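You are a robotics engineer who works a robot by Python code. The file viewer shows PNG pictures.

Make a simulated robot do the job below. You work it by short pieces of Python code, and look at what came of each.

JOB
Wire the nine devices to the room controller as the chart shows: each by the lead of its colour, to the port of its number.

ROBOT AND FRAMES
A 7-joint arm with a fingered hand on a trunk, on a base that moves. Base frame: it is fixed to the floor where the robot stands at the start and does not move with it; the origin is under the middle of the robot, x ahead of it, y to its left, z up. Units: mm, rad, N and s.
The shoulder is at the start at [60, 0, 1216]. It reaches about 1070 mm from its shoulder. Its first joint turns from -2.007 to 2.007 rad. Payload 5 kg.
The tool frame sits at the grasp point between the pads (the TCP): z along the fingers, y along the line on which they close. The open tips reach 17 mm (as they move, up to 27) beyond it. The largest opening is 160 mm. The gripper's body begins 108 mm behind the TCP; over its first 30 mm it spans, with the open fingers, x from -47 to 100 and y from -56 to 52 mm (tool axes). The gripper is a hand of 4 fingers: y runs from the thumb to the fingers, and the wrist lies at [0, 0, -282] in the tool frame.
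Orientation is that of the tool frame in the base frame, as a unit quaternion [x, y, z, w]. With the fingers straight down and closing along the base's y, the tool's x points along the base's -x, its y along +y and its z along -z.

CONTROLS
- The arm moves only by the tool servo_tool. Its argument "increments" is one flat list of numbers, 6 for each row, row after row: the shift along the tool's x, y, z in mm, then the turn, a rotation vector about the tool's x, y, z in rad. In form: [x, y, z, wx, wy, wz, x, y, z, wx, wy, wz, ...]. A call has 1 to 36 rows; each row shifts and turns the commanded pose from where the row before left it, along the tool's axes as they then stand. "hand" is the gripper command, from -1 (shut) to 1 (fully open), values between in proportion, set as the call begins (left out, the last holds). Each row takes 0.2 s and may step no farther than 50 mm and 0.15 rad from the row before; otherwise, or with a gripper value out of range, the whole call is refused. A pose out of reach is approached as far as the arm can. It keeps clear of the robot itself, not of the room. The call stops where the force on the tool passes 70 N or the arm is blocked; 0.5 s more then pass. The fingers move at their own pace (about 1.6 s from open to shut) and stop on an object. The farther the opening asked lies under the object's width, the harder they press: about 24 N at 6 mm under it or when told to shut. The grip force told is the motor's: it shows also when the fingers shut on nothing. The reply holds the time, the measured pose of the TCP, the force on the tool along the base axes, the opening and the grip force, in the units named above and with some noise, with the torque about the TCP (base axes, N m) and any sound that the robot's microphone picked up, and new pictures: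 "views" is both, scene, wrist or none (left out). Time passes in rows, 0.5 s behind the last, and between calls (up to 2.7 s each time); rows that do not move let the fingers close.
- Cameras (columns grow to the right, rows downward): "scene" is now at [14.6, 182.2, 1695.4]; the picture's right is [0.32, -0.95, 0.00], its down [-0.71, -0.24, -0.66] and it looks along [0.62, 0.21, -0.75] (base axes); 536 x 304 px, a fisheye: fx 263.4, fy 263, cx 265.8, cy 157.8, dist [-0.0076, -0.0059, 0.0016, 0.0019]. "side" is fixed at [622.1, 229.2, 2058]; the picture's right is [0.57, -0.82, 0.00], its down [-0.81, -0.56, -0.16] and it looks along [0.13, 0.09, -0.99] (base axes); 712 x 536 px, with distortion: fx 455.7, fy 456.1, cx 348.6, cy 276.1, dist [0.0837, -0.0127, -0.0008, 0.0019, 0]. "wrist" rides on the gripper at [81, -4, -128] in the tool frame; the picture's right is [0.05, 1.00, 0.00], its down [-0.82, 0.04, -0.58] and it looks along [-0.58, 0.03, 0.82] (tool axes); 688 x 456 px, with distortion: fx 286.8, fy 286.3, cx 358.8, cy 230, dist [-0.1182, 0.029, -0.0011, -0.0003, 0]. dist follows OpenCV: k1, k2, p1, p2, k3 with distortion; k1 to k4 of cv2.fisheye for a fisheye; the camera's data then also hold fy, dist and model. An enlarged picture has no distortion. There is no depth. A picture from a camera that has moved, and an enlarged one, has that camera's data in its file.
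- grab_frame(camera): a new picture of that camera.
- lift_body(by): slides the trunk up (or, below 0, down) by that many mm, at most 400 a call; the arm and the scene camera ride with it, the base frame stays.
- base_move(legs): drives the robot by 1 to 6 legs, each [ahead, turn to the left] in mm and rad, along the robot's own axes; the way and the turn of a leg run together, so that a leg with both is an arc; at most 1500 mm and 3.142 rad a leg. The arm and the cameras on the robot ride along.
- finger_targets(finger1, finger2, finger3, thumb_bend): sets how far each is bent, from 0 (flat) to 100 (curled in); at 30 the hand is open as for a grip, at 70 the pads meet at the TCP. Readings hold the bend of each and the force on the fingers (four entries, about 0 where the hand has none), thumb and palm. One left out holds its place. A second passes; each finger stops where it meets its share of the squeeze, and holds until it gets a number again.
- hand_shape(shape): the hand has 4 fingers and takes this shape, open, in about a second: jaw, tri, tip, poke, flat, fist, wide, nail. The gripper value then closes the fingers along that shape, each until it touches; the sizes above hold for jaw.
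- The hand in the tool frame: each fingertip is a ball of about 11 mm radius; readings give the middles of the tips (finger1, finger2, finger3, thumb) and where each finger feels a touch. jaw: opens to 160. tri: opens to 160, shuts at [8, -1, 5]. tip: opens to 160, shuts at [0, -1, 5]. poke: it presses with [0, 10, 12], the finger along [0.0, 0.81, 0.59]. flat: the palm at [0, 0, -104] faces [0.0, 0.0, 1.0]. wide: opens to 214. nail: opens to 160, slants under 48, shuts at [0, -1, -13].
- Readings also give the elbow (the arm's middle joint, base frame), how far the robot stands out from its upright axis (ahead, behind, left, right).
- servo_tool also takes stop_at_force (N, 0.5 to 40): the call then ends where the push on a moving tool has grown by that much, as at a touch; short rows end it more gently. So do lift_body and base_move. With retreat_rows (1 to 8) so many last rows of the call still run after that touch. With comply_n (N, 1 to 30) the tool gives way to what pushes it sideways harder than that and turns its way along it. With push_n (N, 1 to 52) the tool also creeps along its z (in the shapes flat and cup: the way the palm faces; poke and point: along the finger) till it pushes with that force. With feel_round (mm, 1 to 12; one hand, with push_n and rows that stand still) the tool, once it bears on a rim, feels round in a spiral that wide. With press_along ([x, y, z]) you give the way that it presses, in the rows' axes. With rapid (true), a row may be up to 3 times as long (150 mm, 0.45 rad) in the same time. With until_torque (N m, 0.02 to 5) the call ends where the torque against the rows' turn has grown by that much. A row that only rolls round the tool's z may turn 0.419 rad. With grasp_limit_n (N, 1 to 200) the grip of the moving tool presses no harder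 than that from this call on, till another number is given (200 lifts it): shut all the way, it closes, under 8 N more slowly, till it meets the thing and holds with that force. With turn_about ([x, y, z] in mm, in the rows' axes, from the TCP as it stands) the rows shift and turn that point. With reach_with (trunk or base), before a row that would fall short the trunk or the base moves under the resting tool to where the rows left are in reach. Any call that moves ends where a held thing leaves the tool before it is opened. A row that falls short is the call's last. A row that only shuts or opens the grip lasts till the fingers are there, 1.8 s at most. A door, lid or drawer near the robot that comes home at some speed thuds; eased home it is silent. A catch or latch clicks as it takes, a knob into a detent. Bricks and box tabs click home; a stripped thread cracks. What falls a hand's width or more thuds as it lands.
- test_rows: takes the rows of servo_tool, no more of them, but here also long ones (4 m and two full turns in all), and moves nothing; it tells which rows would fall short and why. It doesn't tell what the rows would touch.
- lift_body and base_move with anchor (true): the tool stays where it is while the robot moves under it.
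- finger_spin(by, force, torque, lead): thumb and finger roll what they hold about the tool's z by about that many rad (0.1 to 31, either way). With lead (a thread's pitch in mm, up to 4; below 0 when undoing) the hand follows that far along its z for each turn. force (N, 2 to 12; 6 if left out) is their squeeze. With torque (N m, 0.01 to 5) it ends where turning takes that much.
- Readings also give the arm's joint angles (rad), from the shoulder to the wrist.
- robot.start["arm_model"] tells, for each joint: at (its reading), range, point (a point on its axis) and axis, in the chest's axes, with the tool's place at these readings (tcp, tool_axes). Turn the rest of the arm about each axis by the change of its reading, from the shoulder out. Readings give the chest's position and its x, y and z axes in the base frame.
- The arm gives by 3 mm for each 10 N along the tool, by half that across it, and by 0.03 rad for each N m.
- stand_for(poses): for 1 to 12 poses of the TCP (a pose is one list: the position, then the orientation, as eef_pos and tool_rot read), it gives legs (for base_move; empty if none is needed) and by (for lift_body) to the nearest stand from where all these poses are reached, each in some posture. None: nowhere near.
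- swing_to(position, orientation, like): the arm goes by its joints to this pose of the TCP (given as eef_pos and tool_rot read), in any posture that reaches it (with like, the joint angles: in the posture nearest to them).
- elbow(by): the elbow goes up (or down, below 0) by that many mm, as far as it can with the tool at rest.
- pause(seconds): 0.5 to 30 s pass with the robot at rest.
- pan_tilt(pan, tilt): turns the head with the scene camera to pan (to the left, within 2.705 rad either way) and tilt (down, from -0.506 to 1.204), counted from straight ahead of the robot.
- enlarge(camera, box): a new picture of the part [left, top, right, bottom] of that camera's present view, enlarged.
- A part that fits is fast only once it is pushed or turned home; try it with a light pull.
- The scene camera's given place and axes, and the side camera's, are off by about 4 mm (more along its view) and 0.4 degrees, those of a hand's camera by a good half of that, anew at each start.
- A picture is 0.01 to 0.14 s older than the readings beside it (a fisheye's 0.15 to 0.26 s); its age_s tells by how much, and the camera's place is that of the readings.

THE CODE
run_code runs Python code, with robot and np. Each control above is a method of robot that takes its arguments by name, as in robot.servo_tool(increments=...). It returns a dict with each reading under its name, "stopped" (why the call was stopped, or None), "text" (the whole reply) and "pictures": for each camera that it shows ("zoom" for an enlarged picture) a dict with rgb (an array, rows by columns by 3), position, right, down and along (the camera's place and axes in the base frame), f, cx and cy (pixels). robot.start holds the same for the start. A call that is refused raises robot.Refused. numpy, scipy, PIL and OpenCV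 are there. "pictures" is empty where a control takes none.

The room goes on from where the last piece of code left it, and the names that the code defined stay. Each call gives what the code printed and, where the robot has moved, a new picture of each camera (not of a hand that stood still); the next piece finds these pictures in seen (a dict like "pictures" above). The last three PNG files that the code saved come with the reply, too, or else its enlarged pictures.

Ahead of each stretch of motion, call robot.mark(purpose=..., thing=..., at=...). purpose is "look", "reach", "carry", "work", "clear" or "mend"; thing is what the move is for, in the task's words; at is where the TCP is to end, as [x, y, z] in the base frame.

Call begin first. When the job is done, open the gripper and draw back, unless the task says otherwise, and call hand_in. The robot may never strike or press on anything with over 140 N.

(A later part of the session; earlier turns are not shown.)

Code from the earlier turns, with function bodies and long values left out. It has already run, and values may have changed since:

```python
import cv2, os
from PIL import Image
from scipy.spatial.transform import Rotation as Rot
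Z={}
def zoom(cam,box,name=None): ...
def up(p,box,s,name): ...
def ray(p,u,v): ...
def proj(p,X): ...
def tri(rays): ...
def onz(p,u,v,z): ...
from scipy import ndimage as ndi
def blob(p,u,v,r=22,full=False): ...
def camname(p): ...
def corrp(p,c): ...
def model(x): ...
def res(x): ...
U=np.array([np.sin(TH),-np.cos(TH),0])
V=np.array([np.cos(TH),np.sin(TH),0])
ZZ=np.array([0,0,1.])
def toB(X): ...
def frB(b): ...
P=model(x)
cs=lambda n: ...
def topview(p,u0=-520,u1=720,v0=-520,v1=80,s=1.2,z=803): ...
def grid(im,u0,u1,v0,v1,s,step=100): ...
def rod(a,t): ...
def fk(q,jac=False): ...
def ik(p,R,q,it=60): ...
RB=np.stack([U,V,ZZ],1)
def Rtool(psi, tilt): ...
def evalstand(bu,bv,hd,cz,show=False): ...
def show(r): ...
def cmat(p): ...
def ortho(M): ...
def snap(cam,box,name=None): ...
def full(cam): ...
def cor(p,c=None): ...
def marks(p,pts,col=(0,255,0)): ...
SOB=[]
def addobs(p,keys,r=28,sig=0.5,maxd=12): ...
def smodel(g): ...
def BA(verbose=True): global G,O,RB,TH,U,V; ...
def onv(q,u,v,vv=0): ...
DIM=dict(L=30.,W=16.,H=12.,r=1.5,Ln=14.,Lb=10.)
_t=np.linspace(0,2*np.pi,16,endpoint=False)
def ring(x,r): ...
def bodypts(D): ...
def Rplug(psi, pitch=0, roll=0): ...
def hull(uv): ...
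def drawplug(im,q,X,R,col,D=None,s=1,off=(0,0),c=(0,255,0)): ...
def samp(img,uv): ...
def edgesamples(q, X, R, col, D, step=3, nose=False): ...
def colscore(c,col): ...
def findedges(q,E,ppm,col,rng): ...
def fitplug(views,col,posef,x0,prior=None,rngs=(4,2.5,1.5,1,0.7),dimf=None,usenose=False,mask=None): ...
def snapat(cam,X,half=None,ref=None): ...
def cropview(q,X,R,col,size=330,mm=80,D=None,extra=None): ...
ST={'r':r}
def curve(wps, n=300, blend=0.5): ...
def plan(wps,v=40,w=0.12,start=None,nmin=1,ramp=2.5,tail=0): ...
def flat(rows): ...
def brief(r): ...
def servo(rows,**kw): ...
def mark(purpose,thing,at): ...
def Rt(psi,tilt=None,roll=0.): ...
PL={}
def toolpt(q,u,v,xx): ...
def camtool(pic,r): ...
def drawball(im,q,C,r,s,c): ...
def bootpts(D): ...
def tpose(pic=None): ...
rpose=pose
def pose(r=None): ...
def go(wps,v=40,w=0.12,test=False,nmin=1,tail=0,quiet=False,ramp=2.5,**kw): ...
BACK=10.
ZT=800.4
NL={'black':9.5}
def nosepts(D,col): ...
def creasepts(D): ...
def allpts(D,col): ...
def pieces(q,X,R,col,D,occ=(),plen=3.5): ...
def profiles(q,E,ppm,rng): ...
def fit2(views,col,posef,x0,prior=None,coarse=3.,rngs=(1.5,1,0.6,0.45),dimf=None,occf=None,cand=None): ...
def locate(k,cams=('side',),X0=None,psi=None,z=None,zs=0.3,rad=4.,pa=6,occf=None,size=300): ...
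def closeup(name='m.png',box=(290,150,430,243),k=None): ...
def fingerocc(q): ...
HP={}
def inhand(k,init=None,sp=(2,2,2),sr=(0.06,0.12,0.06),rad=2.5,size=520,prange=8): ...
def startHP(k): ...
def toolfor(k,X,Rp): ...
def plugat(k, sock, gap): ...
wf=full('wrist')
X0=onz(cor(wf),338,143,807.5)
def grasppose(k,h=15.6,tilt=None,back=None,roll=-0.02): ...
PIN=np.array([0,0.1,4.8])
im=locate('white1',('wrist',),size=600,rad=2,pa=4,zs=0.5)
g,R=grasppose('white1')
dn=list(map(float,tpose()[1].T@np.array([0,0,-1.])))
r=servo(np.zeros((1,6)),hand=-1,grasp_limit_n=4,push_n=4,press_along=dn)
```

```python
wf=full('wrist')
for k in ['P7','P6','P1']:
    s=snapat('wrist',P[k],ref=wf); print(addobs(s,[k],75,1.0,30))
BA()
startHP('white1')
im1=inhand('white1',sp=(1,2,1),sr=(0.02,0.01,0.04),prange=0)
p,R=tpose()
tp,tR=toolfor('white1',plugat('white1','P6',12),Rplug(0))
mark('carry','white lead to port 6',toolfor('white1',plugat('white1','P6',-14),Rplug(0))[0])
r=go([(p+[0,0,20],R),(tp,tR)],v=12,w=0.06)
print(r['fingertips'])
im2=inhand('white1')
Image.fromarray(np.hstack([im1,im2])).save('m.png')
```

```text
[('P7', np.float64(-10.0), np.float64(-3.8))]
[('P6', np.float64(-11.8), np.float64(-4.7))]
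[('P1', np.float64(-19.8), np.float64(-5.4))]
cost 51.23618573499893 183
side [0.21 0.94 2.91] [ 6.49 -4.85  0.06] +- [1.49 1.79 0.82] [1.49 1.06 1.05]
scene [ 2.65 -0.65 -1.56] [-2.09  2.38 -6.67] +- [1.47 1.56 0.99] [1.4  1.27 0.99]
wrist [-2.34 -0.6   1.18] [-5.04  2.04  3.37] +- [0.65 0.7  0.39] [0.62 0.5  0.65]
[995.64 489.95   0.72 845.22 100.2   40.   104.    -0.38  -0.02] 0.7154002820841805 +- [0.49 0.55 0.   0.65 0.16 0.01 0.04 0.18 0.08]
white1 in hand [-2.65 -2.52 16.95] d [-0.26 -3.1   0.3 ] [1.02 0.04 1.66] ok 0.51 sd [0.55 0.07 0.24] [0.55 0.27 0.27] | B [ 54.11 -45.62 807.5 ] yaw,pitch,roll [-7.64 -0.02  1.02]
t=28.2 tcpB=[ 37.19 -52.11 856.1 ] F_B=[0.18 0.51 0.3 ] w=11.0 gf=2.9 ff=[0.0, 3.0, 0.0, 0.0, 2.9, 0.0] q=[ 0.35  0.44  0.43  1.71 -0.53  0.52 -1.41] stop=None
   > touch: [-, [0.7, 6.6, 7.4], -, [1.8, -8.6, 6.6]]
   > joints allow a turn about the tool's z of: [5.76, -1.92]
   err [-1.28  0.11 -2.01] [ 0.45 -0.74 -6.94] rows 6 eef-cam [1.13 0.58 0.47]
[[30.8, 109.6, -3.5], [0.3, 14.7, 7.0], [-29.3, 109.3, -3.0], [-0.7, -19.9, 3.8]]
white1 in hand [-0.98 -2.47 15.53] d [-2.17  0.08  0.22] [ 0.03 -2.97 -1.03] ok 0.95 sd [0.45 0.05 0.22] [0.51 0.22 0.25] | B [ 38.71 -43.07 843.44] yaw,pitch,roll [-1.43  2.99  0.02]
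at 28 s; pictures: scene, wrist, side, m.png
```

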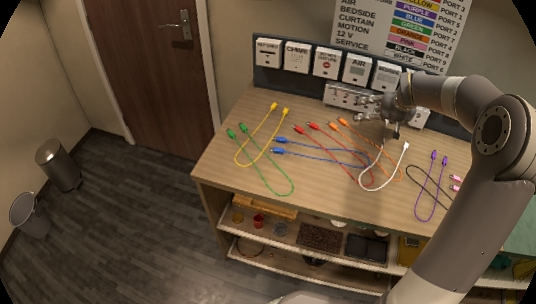

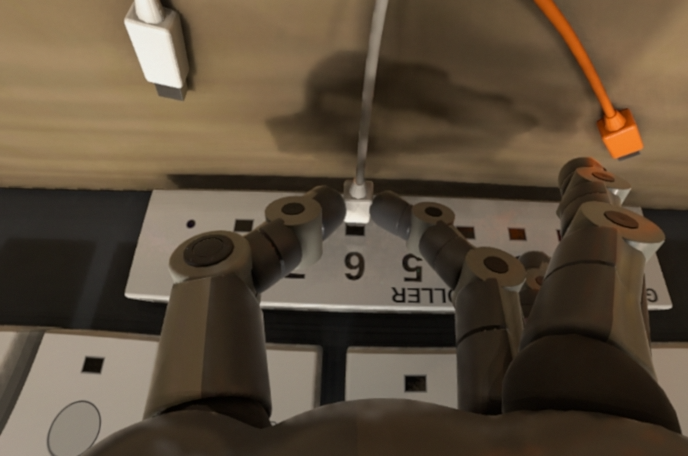

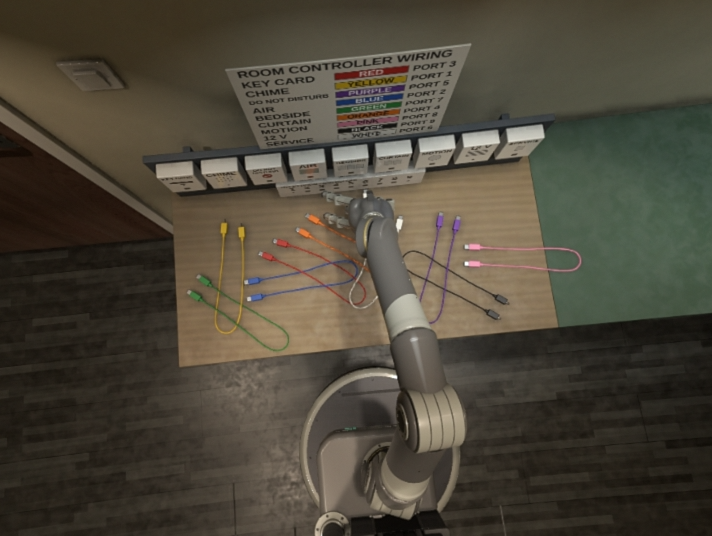

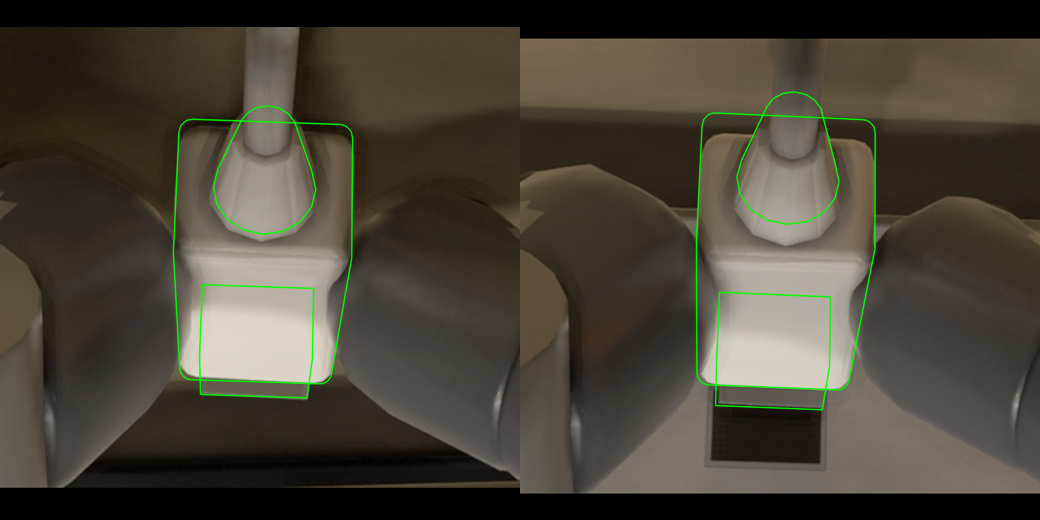

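```python
s=snap('wrist',[301,166,415,242],'h1'); q=cor(s)
im=np.clip(255*(cv2.resize(s['rgb'],None,fx=2,fy=2,interpolation=cv2.INTER_CUBIC)/255.)**0.7,0,255).astype(np.uint8)
Image.fromarray(im).save('m.png')
print(s['f'],toB(q['position']))
a=snapat('side',ST['plug'][0],50); Z['h2']=a
Image.fromarray(cropview(cor(a),*ST['plug'],'white',size=600,mm=70)).save('m2.png')
```

```text
1689.3 [  39.58 -191.36  913.6 ]
at 28 s; pictures: m.png, m2.png
```

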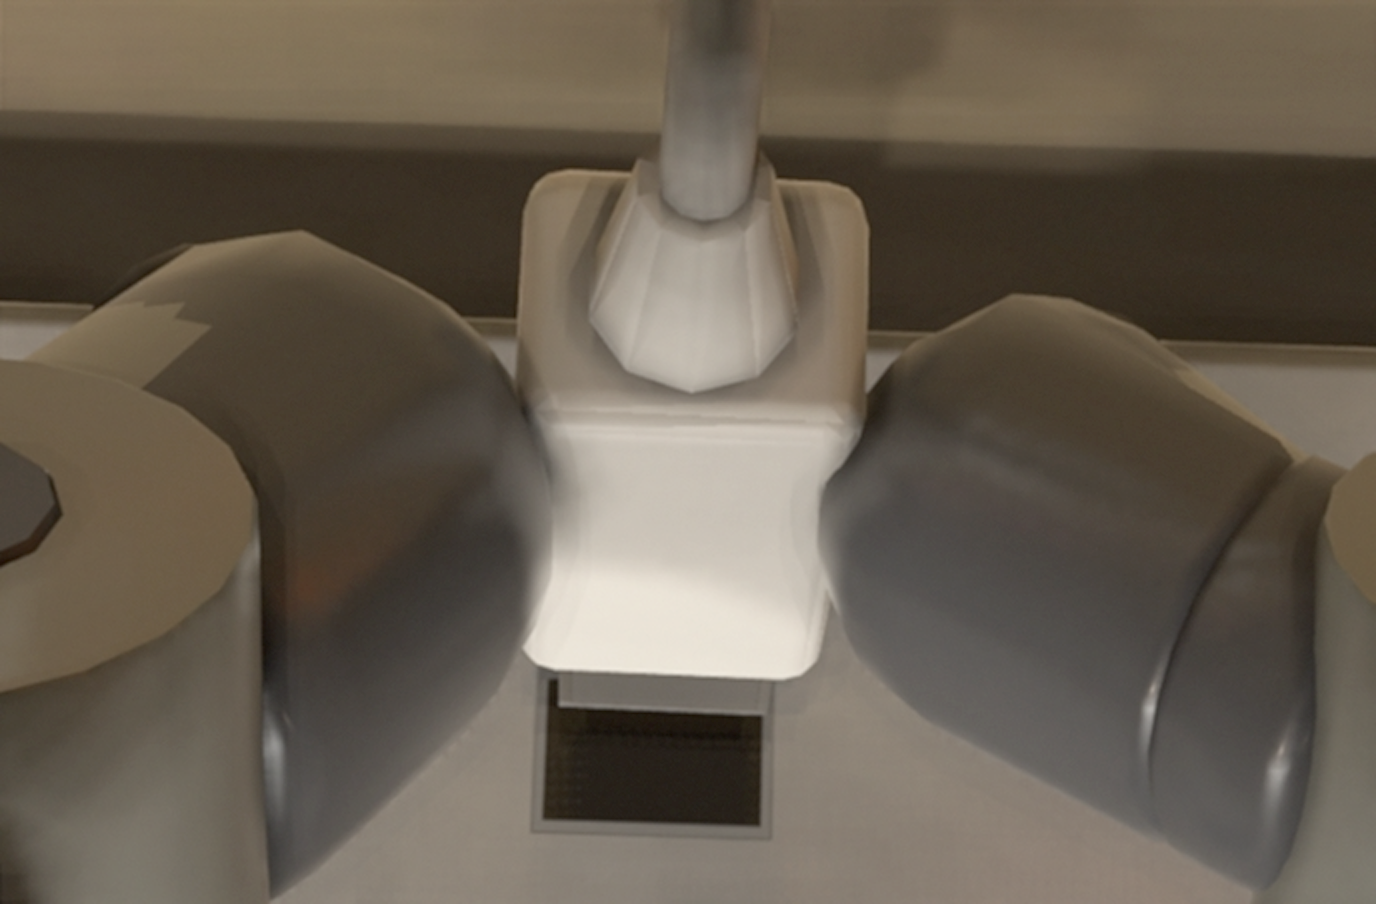

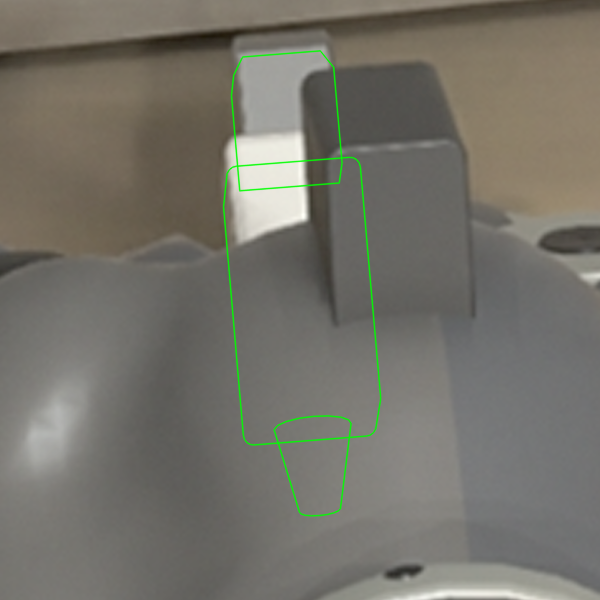

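```python
def bootpts(D): return np.r_[ring(-D['L']/2,D.get('rb',4.55)),ring(-D['L']/2-D['Lb'],2.7)]
DIM.update(H=13.,r=1.4,W=15.7)
q=cor(Z['h1']); qs=cor(Z['h2'])
X0,R0=ST['plug']; d=X0-q['position']; X0=X0+d/np.linalg.norm(d)*3.5+[0,0,0.9]; R0=Rplug(np.radians(-1))
posef=lambda x:(X0+R0@x[:3],R0@Rot.from_rotvec(x[3:6]).as_matrix())
dimf=lambda x:dict(DIM,L=x[6],W=x[7],H=x[8],Ln=x[9],nw=x[10],nh=x[11])
d0=np.array([30,15.7,13,14,5.85,4.])
g=np.arange(-2,2.01,0.25); cand=np.array([[0,a,b,0,c,0,0,0,0,0,0,0] for a in g for b in g for c in np.radians(np.arange(-4,4.1,1))])
xx,ok,sd=fit2([q],'white',posef,np.r_[np.zeros(6),d0],prior=lambda x:np.r_[x[:6]/[.4,2,2,.05,.1,.05],(x[6:]-d0)/[.1,.4,.5,.1,.2,.3]],dimf=dimf,occf=fingerocc,rngs=(0.8,0.6,0.4),cand=cand,coarse=3)
print(xx,ok,sd); X,Rp=posef(xx); print(toB(X),Rot.from_matrix(Rplug(0).T@Rp).as_euler('ZYX',degrees=True)*[1,-1,1])
def sockdraw(k):
    def f(im,pr):
        if k in('P1','D2','P9','D8'):
            rr=2.4 if k in('P1','D2') else 3.4; pts=P[k]+np.outer(np.cos(_t),U)*rr+np.outer(np.sin(_t),ZZ)*rr
        else: pts=np.array([P[k]+a*6.55*U+b*4.6*ZZ for a,b in((1,1),(1,-1),(-1,-1),(-1,1))])
        cv2.polylines(im,[np.round(pr(pts)*16).astype(np.int32)],True,(255,60,60),1,cv2.LINE_AA,4)
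    return f
a=cropview(q,X,Rp,'white',size=800,mm=40,D=dimf(xx),extra=sockdraw('P6'));b=cropview(qs,X,Rp,'white',size=800,mm=70,D=dimf(xx),extra=sockdraw('P6'))
Image.fromarray(np.hstack([a,b])).save('m.png')
```

```text
[-0.06  0.01  0.13  0.   -0.02 -0.01 30.01 15.95 13.47 13.99  5.85  3.82] 0.8712511463996876 [0.39 0.06 0.19 0.01 0.01 0.   0.1  0.08 0.12 0.1  0.2  0.14]
[ 38.68 -39.97 842.97] [-1.39  1.38  0.25]
at 28 s; pictures: m.png
```

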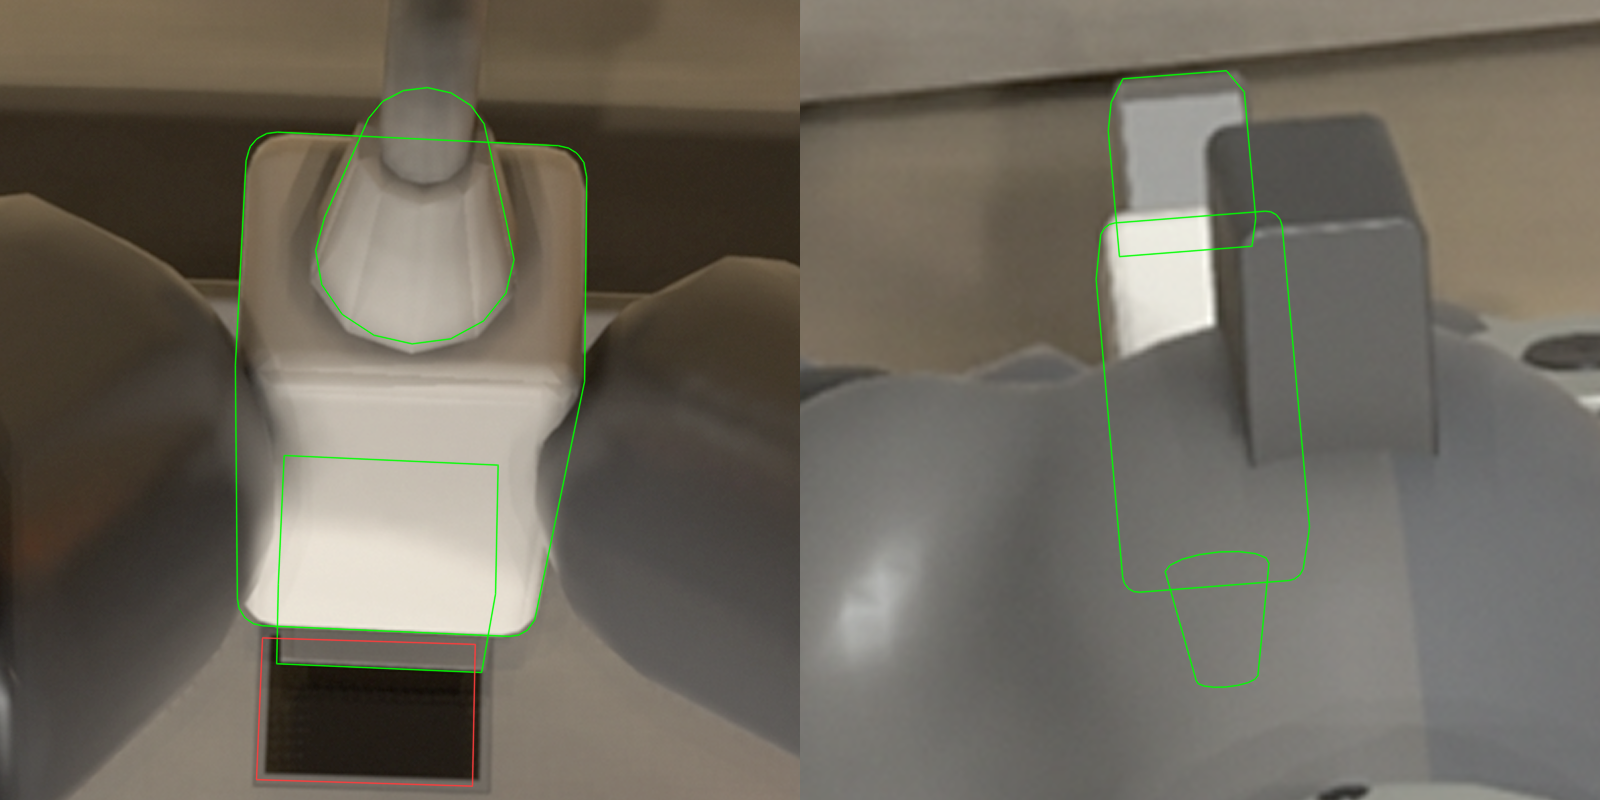

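```python
DIM.update(W=16.,H=13.35,nw=5.85,nh=3.85,r=1.4,tp=2.3,rb=4.65)
def rectify(q,C,hw=12,s=20):
    a=np.arange(-hw*s,hw*s+1)/s; uu,zz=np.meshgrid(a,-a)
    X=C+uu[...,None]*U+zz[...,None]*ZZ; m=proj(q,X.reshape(-1,3)).reshape(uu.shape+(2,)).astype(np.float32)
    return cv2.remap(q['rgb'],m[...,0],m[...,1],cv2.INTER_LINEAR),a,m
SW,SH=6.55,4.55
RR={'P1':2.35,'D2':2.35,'P9':3.35,'D8':3.35}
def sockfit(q,k,occ=(),rng=2.5):
    im,a,m=rectify(q,P[k]); g=np.log(cv2.GaussianBlur(im.astype(np.float32).mean(2),(0,0),1.5)+10)
    vis=np.zeros(q['rgb'].shape[:2],np.uint8)
    for o in occ: cv2.fillPoly(vis,[np.round(o).astype(np.int32)],1)
    vis=1-cv2.remap(cv2.dilate(vis,np.ones((5,5),np.uint8)),m[...,0],m[...,1],cv2.INTER_NEAREST,borderMode=cv2.BORDER_CONSTANT,borderValue=1)
    if k in RR:
        t=np.linspace(0,2*np.pi,60,endpoint=False); nrm=np.c_[np.cos(t),np.sin(t)]; pts=nrm*RR[k]
    else:
        l=np.linspace(-.9,.9,20); o=np.ones(20)
        pts=np.r_[np.c_[l*SW,o*SH],np.c_[l*SW,-o*SH],np.c_[o*SW,l*SH],np.c_[-o*SW,l*SH]]; nrm=np.r_[np.c_[0*o,o],np.c_[0*o,-o],np.c_[o,0*o],np.c_[-o,0*o]]
    d=np.arange(-rng,rng+.01,0.05); du,dz=np.meshgrid(d,d); sc=np.zeros_like(du)
    f=lambda A,u,z:ndi.map_coordinates(A,[(12-z)*20,(u+12)*20],order=1,mode='nearest')
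    visf=vis.astype(np.float32); cnt=np.zeros_like(du)
    for pt,n in zip(pts,nrm):
        v=f(visf,du+pt[0],dz+pt[1]); cnt+=v
        sc+=v*np.mean([np.clip(f(g,du+pt[0]+e*n[0],dz+pt[1]+e*n[1])-f(g,du+pt[0]-e*n[0],dz+pt[1]-e*n[1]),-.2,.8) for e in(.12,.25,.4)],0)
    i=np.unravel_index(sc.argmax(),sc.shape)
    return np.array([du[i],dz[i]]),sc[i]/max(cnt[i],1),cnt[i]/len(pts)
def plugocc(q,X,Rp,col):
    out=[]
    for pts in(bodypts(DIM),nosepts(DIM,col)):
        uv=proj(q,X+pts@Rp.T); out.append(uv[hull(uv)])
    return out
SO={}
def sockdraw(k):
    def f(im,pr):
        C=SO.get(k,P[k])
        if k in RR: pts=C+np.outer(np.cos(_t),U)*RR[k]+np.outer(np.sin(_t),ZZ)*RR[k]
        else: pts=np.array([C+a*SW*U+b*SH*ZZ for a,b in((1,1),(1,-1),(-1,-1),(-1,1))])
        cv2.polylines(im,[np.round(pr(pts)*16).astype(np.int32)],True,(255,60,60),1,cv2.LINE_AA,4)
    return f
def status(k,sock):
    X,Rp=ST['plug']; tip=X+Rp[:,0]*(15+NL.get(k[:-1],14)); d=RB.T@(tip-SO.get(sock,P[sock]))
    print('   nose tip vs socket (u,v,z)',d); return d
def measure(k,sock,size=620,fitsock=True,**kw):
    inhand(k,**kw); q=ST['q']; X,Rp=ST['plug']
    if fitsock:
        o,s,c=sockfit(q,sock,plugocc(q,X,Rp,k[:-1])+fingerocc(q)); print('   socket offset',o,round(s,2),round(c,2))
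        if s>0.2 and c>0.25: SO[sock]=P[sock]+o[0]*U+o[1]*ZZ
    status(k,sock)
    return cropview(q,X+Rp[:,0]*6,None,k[:-1],size=size,mm=42,extra=lambda im,pr:(sockdraw(sock)(im,pr),[cv2.polylines(im,[np.round((lambda uv:uv[hull(uv)])(pr(X+pts@Rp.T))*16).astype(np.int32)],True,(0,255,0) if k[:-1]!='green' else (255,0,255),1,cv2.LINE_AA,4) for pts in(bodypts(DIM),bootpts(DIM),nosepts(DIM,k[:-1]))]))
def plugat(k,sock,gap): return SO.get(sock,P[sock])-V*(gap+15+NL.get(k[:-1],DIM['Ln']))
p,R=tpose(); HP['white1']=(R.T@(X-p),R.T@Rp)
im1=measure('white1','P6',rad=0.6,prange=2,sp=(1,1,1))
k,sock='white1','P6'
r=go([toolfor(k,plugat(k,sock,3),Rplug(0))],v=4,w=0.02,ramp=1)
im2=measure('white1','P6',rad=1,prange=2,sp=(1,1,1),fitsock=False)
Image.fromarray(np.hstack([im1,im2])).save('m.png')
```

```text
white1 in hand [-3.16 -2.39 17.53] d [-0.17 -0.01  0.07] [ 0.26 -0.03  0.04] ok 0.87 sd [0.43 0.06 0.22] [0.52 0.21 0.28] | B [ 38.69 -40.15 843.03] yaw,pitch,roll [-1.34  1.41  0.51]
   socket offset [-0.45 -0.35] 0.76 0.61
   nose tip vs socket (u,v,z) [ -0.18 -11.16  -1.13]
t=29.1 tcpB=[ 37.92 -44.4  857.9 ] F_B=[0.07 0.08 0.  ] w=11.0 gf=3.2 ff=[0.1, 3.0, 0.1, 0.1, 2.7, 0.0] q=[ 0.36  0.46  0.45  1.65 -0.53  0.58 -1.47] stop=None
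   > touch: [-, [1.0, 6.6, 6.6], -, [1.8, -9.3, 7.2]]
   > joints allow a turn about the tool's z of: [5.76, -1.745]
   err [ 1.02 -1.89 -0.58] [ 0.06 -2.5   1.88] rows 3 eef-cam [-0.2   1.78  0.72]
white1 in hand [-3.29 -2.39 17.7 ] d [ 0.2  -0.   -0.07] [ 0.12 -0.25  0.01] ok 0.77 sd [0.47 0.06 0.24] [0.55 0.23 0.3 ] | B [ 40.59 -33.68 844.24] yaw,pitch,roll [ 0.12  0.25 -0.03]
   nose tip vs socket (u,v,z) [ 0.97 -4.68 -0.51]
at 29 s; pictures: scene, wrist, side, m.png
```

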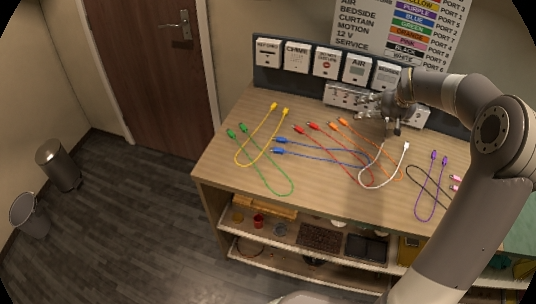

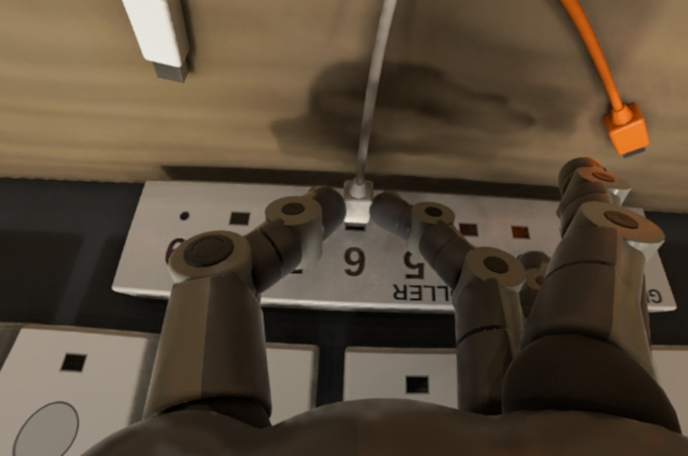

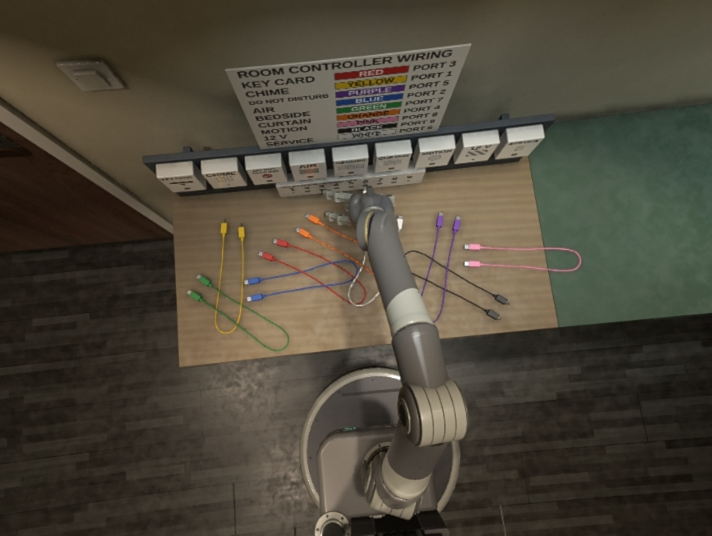

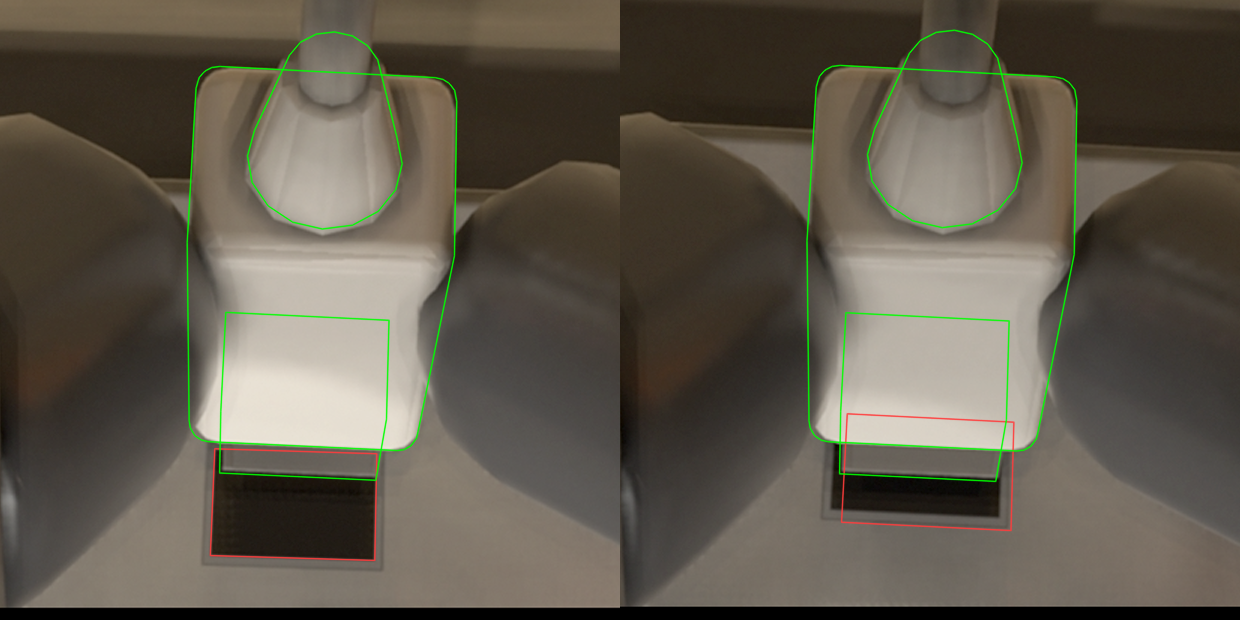

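```python
w0=full('wrist'); print(toB(tpose(w0)[0]),toB(ST['r']['eef_pos']),w0['age_s'])
r=robot.pause(seconds=0.5); ST['r']=r
w1=full('wrist'); print(r['time'],toB(tpose(w1)[0]),toB(r['eef_pos']),w1['age_s'], r['fingertips'],r['gripper_width'])
print(Rot.from_matrix(tpose(w1)[1]@tpose(w0)[1].T).as_rotvec()*1000, Rot.from_matrix(tpose(w1)[1]@rpose(r)[1].T).as_rotvec()*1000)
SO.pop('P6')
im2=measure('white1','P6',rad=1,prange=2,sp=(1,1,1))
Image.fromarray(im2).save('m.png')
```

```text
[ 38.12 -46.18 857.18] [ 37.92 -44.4  857.9 ] 0.025
29.6 [ 38.   -46.29 857.29] [ 37.78 -44.41 858.1 ] 0.037 [[30.8, 109.6, -3.5], [0.3, 14.7, 7.0], [-29.3, 109.3, -3.0], [-0.7, -19.9, 3.8]] 11.0
[ 0.6  -0.53 -0.13] [-3.96 -1.65 -1.46]
white1 in hand [-3.35 -2.38 17.81] d [ 0.11  0.01 -0.06] [ 0.02 -0.08  0.01] ok 0.73 sd [0.47 0.06 0.24] [0.55 0.23 0.3 ] | B [ 40.46 -33.66 844.3 ] yaw,pitch,roll [0.12 0.37 0.  ]
   socket offset [ 0.35 -1.5 ] 0.78 0.39
   nose tip vs socket (u,v,z) [ 0.04 -4.66  0.76]
at 30 s; pictures: scene, wrist, side, m.png
```

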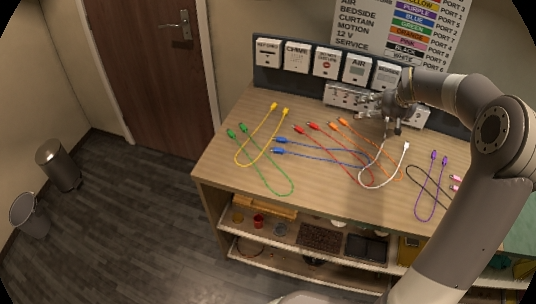

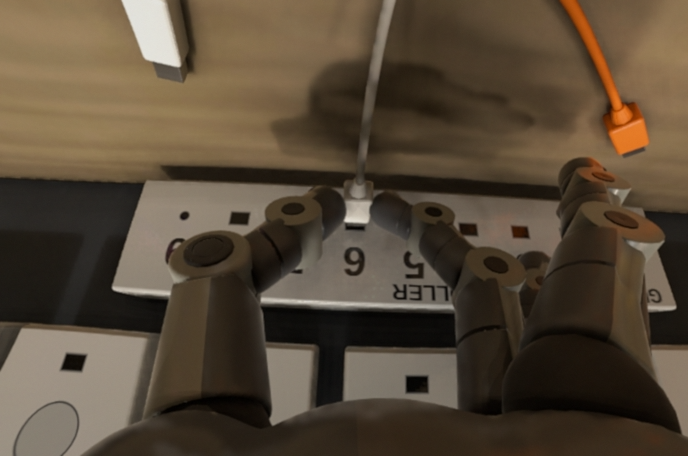

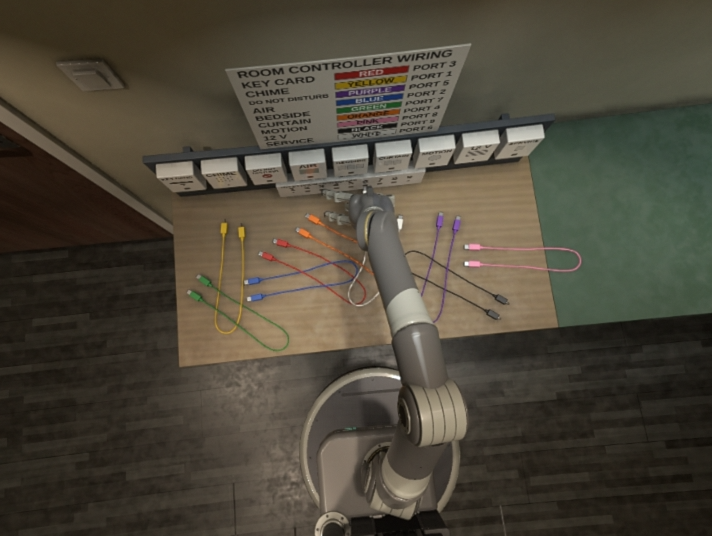

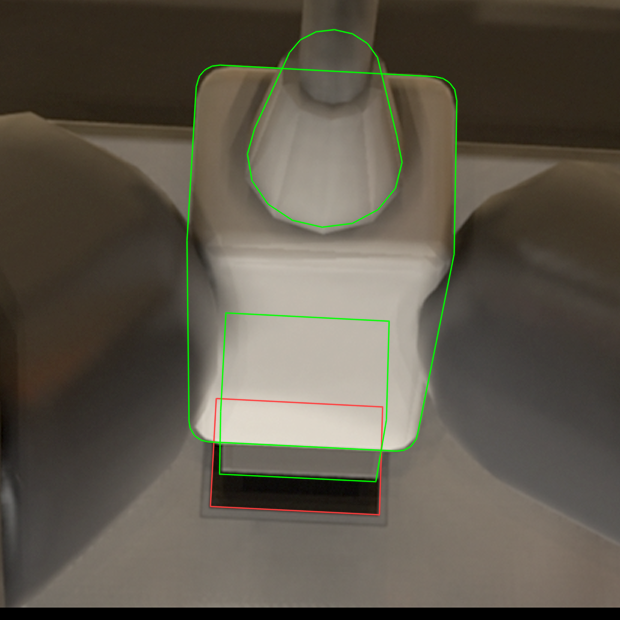

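```python
def line(dB,n,**kw):
    p,R=rpose(); d=R.T@(RB@np.array(dB,float))/n
    r=servo(np.tile(np.r_[d,0,0,0],(n,1)),**kw); brief(r); return r
mark('work','white lead into port 6',rpose()[0]+V*17)
r=line([0,18,0],9,stop_at_force=3.5)
print(r['fingertips'],r['moment'])
im2=measure('white1','P6',rad=2,prange=4,sp=(2,1,2),fitsock=False)
a=snapat('side',ST['plug'][0],50)
Image.fromarray(np.hstack([im2,cropview(cor(a),*ST['plug'],'white',size=620,mm=70,extra=sockdraw('P6'))])).save('m.png')
```

```text
t=31.4 tcpB=[ 37.44 -36.43 858.4 ] F_B=[-0.74  0.37 -0.5 ] w=11.0 gf=3.0 ff=[0.0, 3.1, 0.0, 0.0, 2.6, 0.1] q=[ 0.35  0.49  0.44  1.62 -0.54  0.6  -1.48] stop=stopped in row 7: the force on the tool changed by as much as was asked; the commanded pose now lies on the row's line, as far along as the tool got
   > touch: [-, [0.9, 7.1, 7.5], -, [1.8, -8.9, 6.7]]
   > joints allow a turn about the tool's z of: [5.76, -1.745]
   > stopped in row 7: the force on the tool changed by as much as was asked; the commanded pose now lies on the row's line, as far along as the tool got
[[30.8, 109.6, -3.5], [0.3, 14.7, 7.0], [-29.3, 109.3, -3.0], [-0.7, -19.9, 3.8]] [-0.02, -0.03, -0.01]
white1 in hand [-4.03 -2.17 19.11] d [ 1.27  0.2  -0.72] [ 0.67 -1.11 -0.06] ok 0.64 sd [0.55 0.06 0.29] [0.54 0.33 0.28] | B [ 39.79 -21.93 844.37] yaw,pitch,roll [0.09 1.47 0.71]
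   nose tip vs socket (u,v,z) [-0.6   7.06  1.39]
at 31 s; pictures: scene, wrist, side, m.png
```

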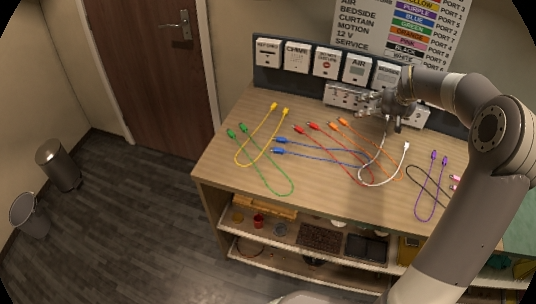

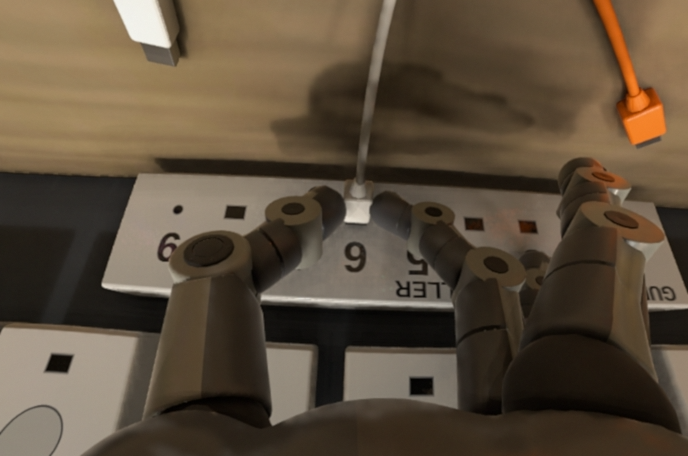

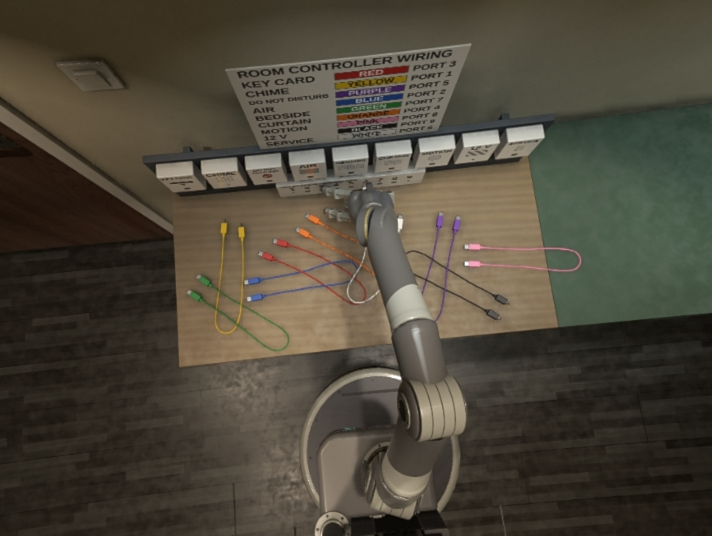

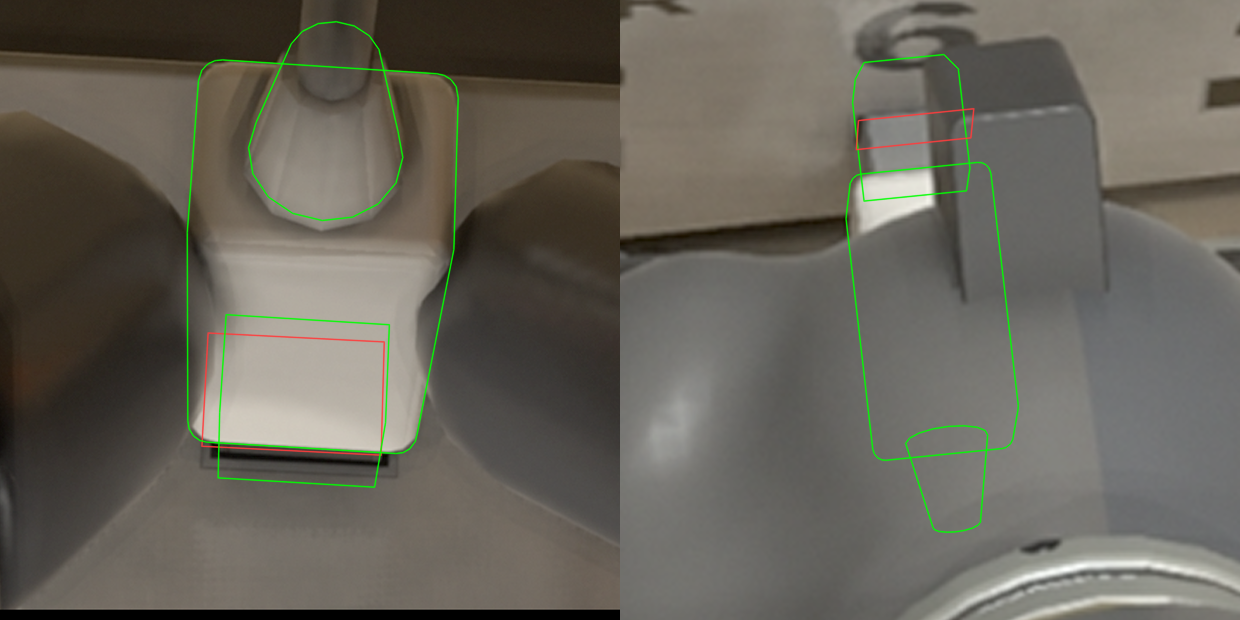

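```python
r=robot.finger_targets(finger1=0,finger3=0); ST['r']=r; brief(r); print(r['fingertips'],r['bend'])
```

```text
t=32.3 tcpB=[ 37.51 -36.49 858.3 ] F_B=[-0.73  1.3  -0.5 ] w=124.1 gf=2.3 ff=[0.0, 3.0, 0.0, 0.0, 2.6, 0.1] q=[ 0.35  0.49  0.44  1.62 -0.54  0.6  -1.48] stop=None
   > mean force: [0.43, 0.56, 0.16]
   > touch: [-, [-0.1, 7.1, 6.9], -, [1.3, -9.2, 7.4]]
[[30.0, 115.4, -6.6], [0.3, 14.7, 7.0], [-29.6, 115.0, -7.1], [-0.7, -19.9, 3.8]] [10.0, 68.0, 10.0, 67.0]
at 32 s; pictures: scene, wrist, side
```

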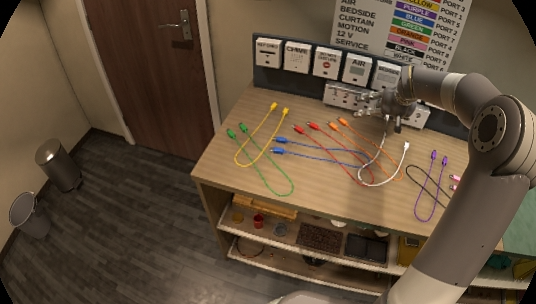

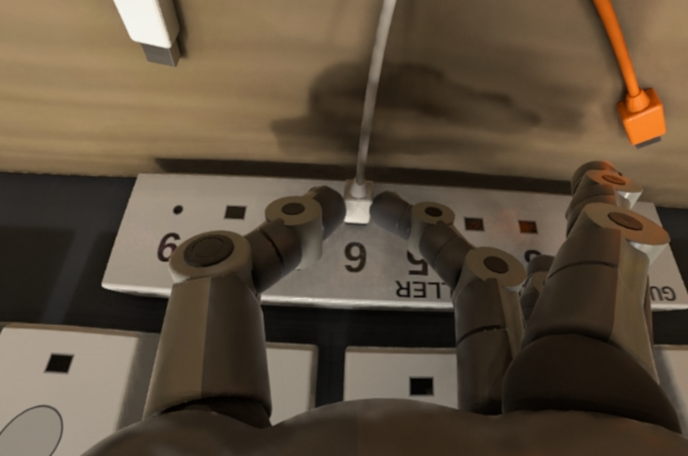

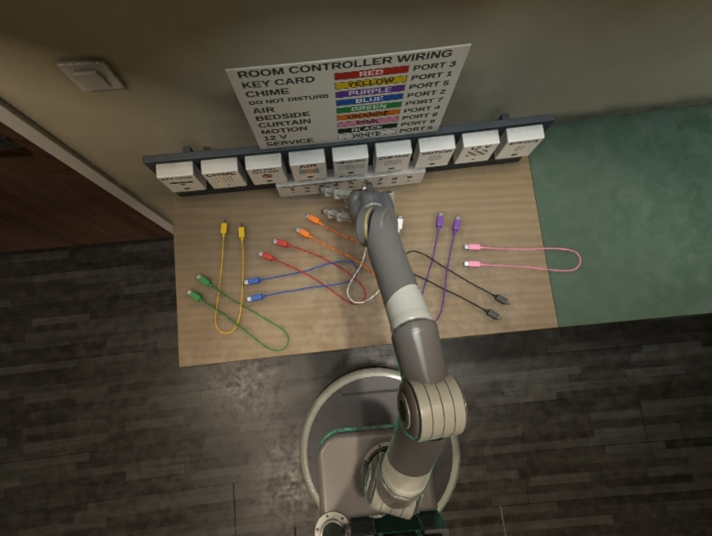

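```python
p,R=rpose(); d=R.T@V
rows=[np.zeros(6)]+[np.r_[d*1.6,0,0,0]]*7
r=servo(rows,hand=-1,grasp_limit_n=13,stop_at_force=14); brief(r); print(r['fingertips'],r['moment'])
im2=measure('white1','P6',rad=2,prange=4,sp=(2,1,2),fitsock=False)
a=snapat('side',ST['plug'][0],50)
Image.fromarray(np.hstack([im2,cropview(cor(a),*ST['plug'],'white',size=620,mm=70,extra=sockdraw('P6'))])).save('m.png')
```

```text
t=34.5 tcpB=[ 37.33 -32.89 858.  ] F_B=[ 0.16 -4.24  1.9 ] w=10.9 gf=13.3 ff=[0.0, 11.2, 3.3, 0.0, 12.4, 0.0] q=[ 0.36  0.5   0.46  1.6  -0.53  0.6  -1.51] stop=stopped in row 8: the force on the tool changed by as much as was asked; the commanded pose now lies on the row's line, as far along as the tool got
   > touch: [-, [1.5, 6.7, 7.8], [-38.2, 104.3, 5.5], [0.9, -8.8, 6.6]]
   > joints allow a turn about the tool's z of: [5.76, -1.745]
   > stopped in row 8: the force on the tool changed by as much as was asked; the commanded pose now lies on the row's line, as far along as the tool got
[[29.9, 95.1, 3.7], [0.4, 13.6, 6.0], [-30.5, 103.3, -0.2], [0.1, -18.9, 4.2]] [0.06, -0.07, 0.34]
white1 in hand [-3.48 -2.66 18.48] d [-0.79 -0.49  0.25] [-0.78  0.4  -2.61] ok 0.65 sd [0.7  0.06 0.38] [0.55 0.4  0.28] | B [ 39.3  -19.49 844.36] yaw,pitch,roll [-1.57  0.94 -0.02]
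   nose tip vs socket (u,v,z) [-0.25  9.49  1.11]
at 34 s; pictures: scene, wrist, side, m.png
```

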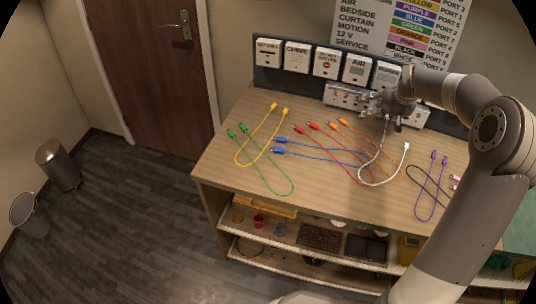

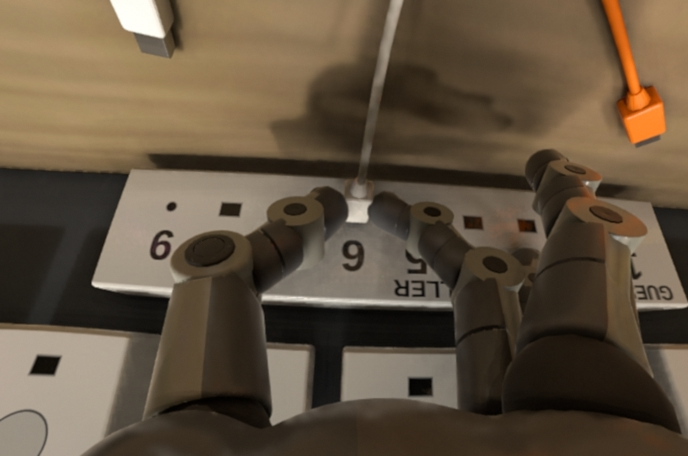

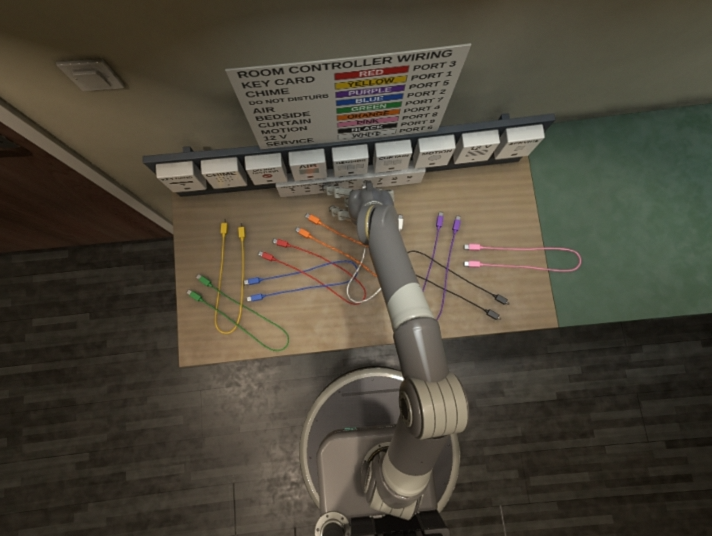

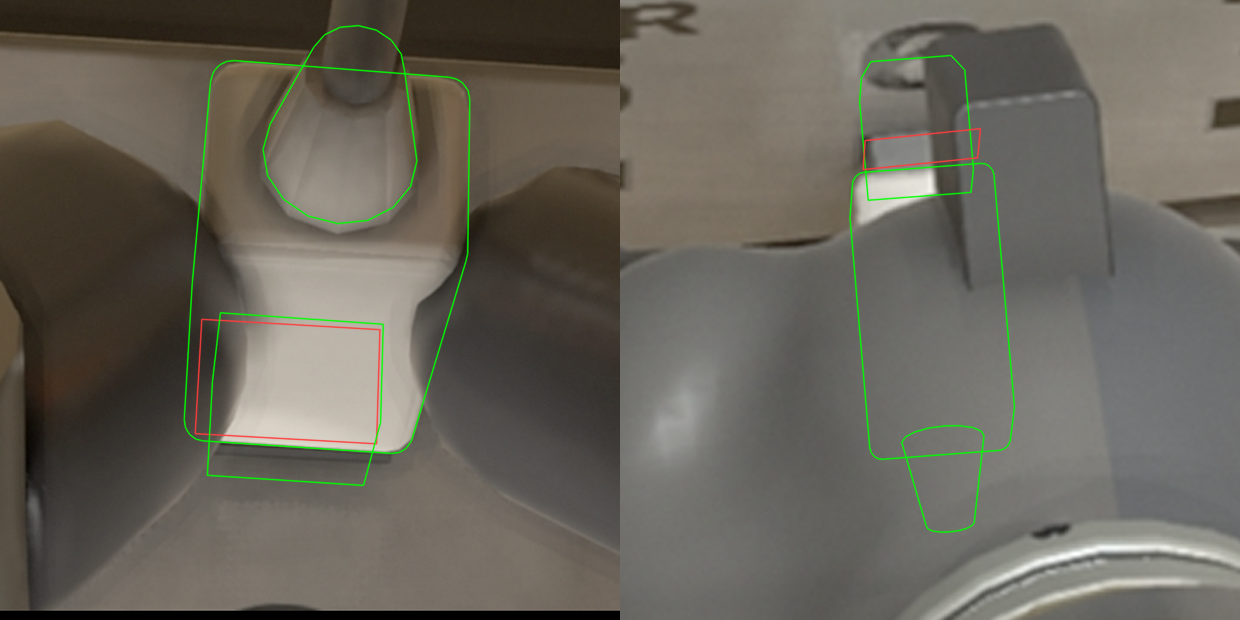

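```python
r=robot.finger_targets(finger1=0,finger3=0); ST['r']=r; brief(r); print(r['fingertips'],r['bend'])
r=line([0,9,-0.5],6,stop_at_force=13); print(r['fingertips'],r['moment'])
im2=measure('white1','P6',rad=2,prange=4,sp=(2,1,2),fitsock=False)
a=snapat('side',ST['plug'][0],50)
Image.fromarray(np.hstack([im2,cropview(cor(a),*ST['plug'],'white',size=620,mm=70,extra=sockdraw('P6'))])).save('m.png')
```

```text
t=35.5 tcpB=[ 37.89 -32.85 857.7 ] F_B=[-0.51 -2.87  1.2 ] w=122.7 gf=11.4 ff=[0.0, 12.2, 0.0, 0.1, 11.4, 0.1] q=[ 0.35  0.5   0.44  1.6  -0.54  0.61 -1.49] stop=None
   > mean force: [-2.49, -2.41, 0.37]
   > touch: [-, [0.7, 6.8, 7.1], -, [2.2, -8.4, 6.6]]
[[29.6, 115.0, -7.2], [0.4, 13.6, 6.0], [-29.8, 117.8, -8.8], [0.1, -18.9, 4.2]] [10.0, 68.0, 7.0, 67.0]
t=37.2 tcpB=[ 37.86 -27.25 858.2 ] F_B=[  1.58 -12.37   0.9 ] w=134.2 gf=15.0 ff=[0.0, 14.0, 3.9, 0.0, 12.4, 0.0] q=[ 0.35  0.52  0.45  1.58 -0.54  0.62 -1.51] stop=None
   > touch: [-, [1.6, 7.1, 6.9], [-36.7, 120.0, -5.8], [1.5, -9.1, 5.8]]
   > joints allow a turn about the tool's z of: [5.76, -1.745]
   > heard: snap
[[29.9, 125.4, -16.4], [0.4, 13.6, 6.0], [-30.2, 120.7, -9.5], [-0.6, -18.1, 3.7]] [-0.11, -0.07, 0.46]
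white1 in hand [-2.86 -2.16 17.25] d [-1.21  0.45  0.71] [ 0.62 -0.31  1.18] ok 0.7 sd [0.52 0.2  0.28] [0.59 0.32 0.85] | B [ 39.22 -14.93 843.81] yaw,pitch,roll [-0.52  1.16  0.61]
   nose tip vs socket (u,v,z) [-0.86 14.06  0.68]
at 37 s; pictures: scene, wrist, side, m.png
```

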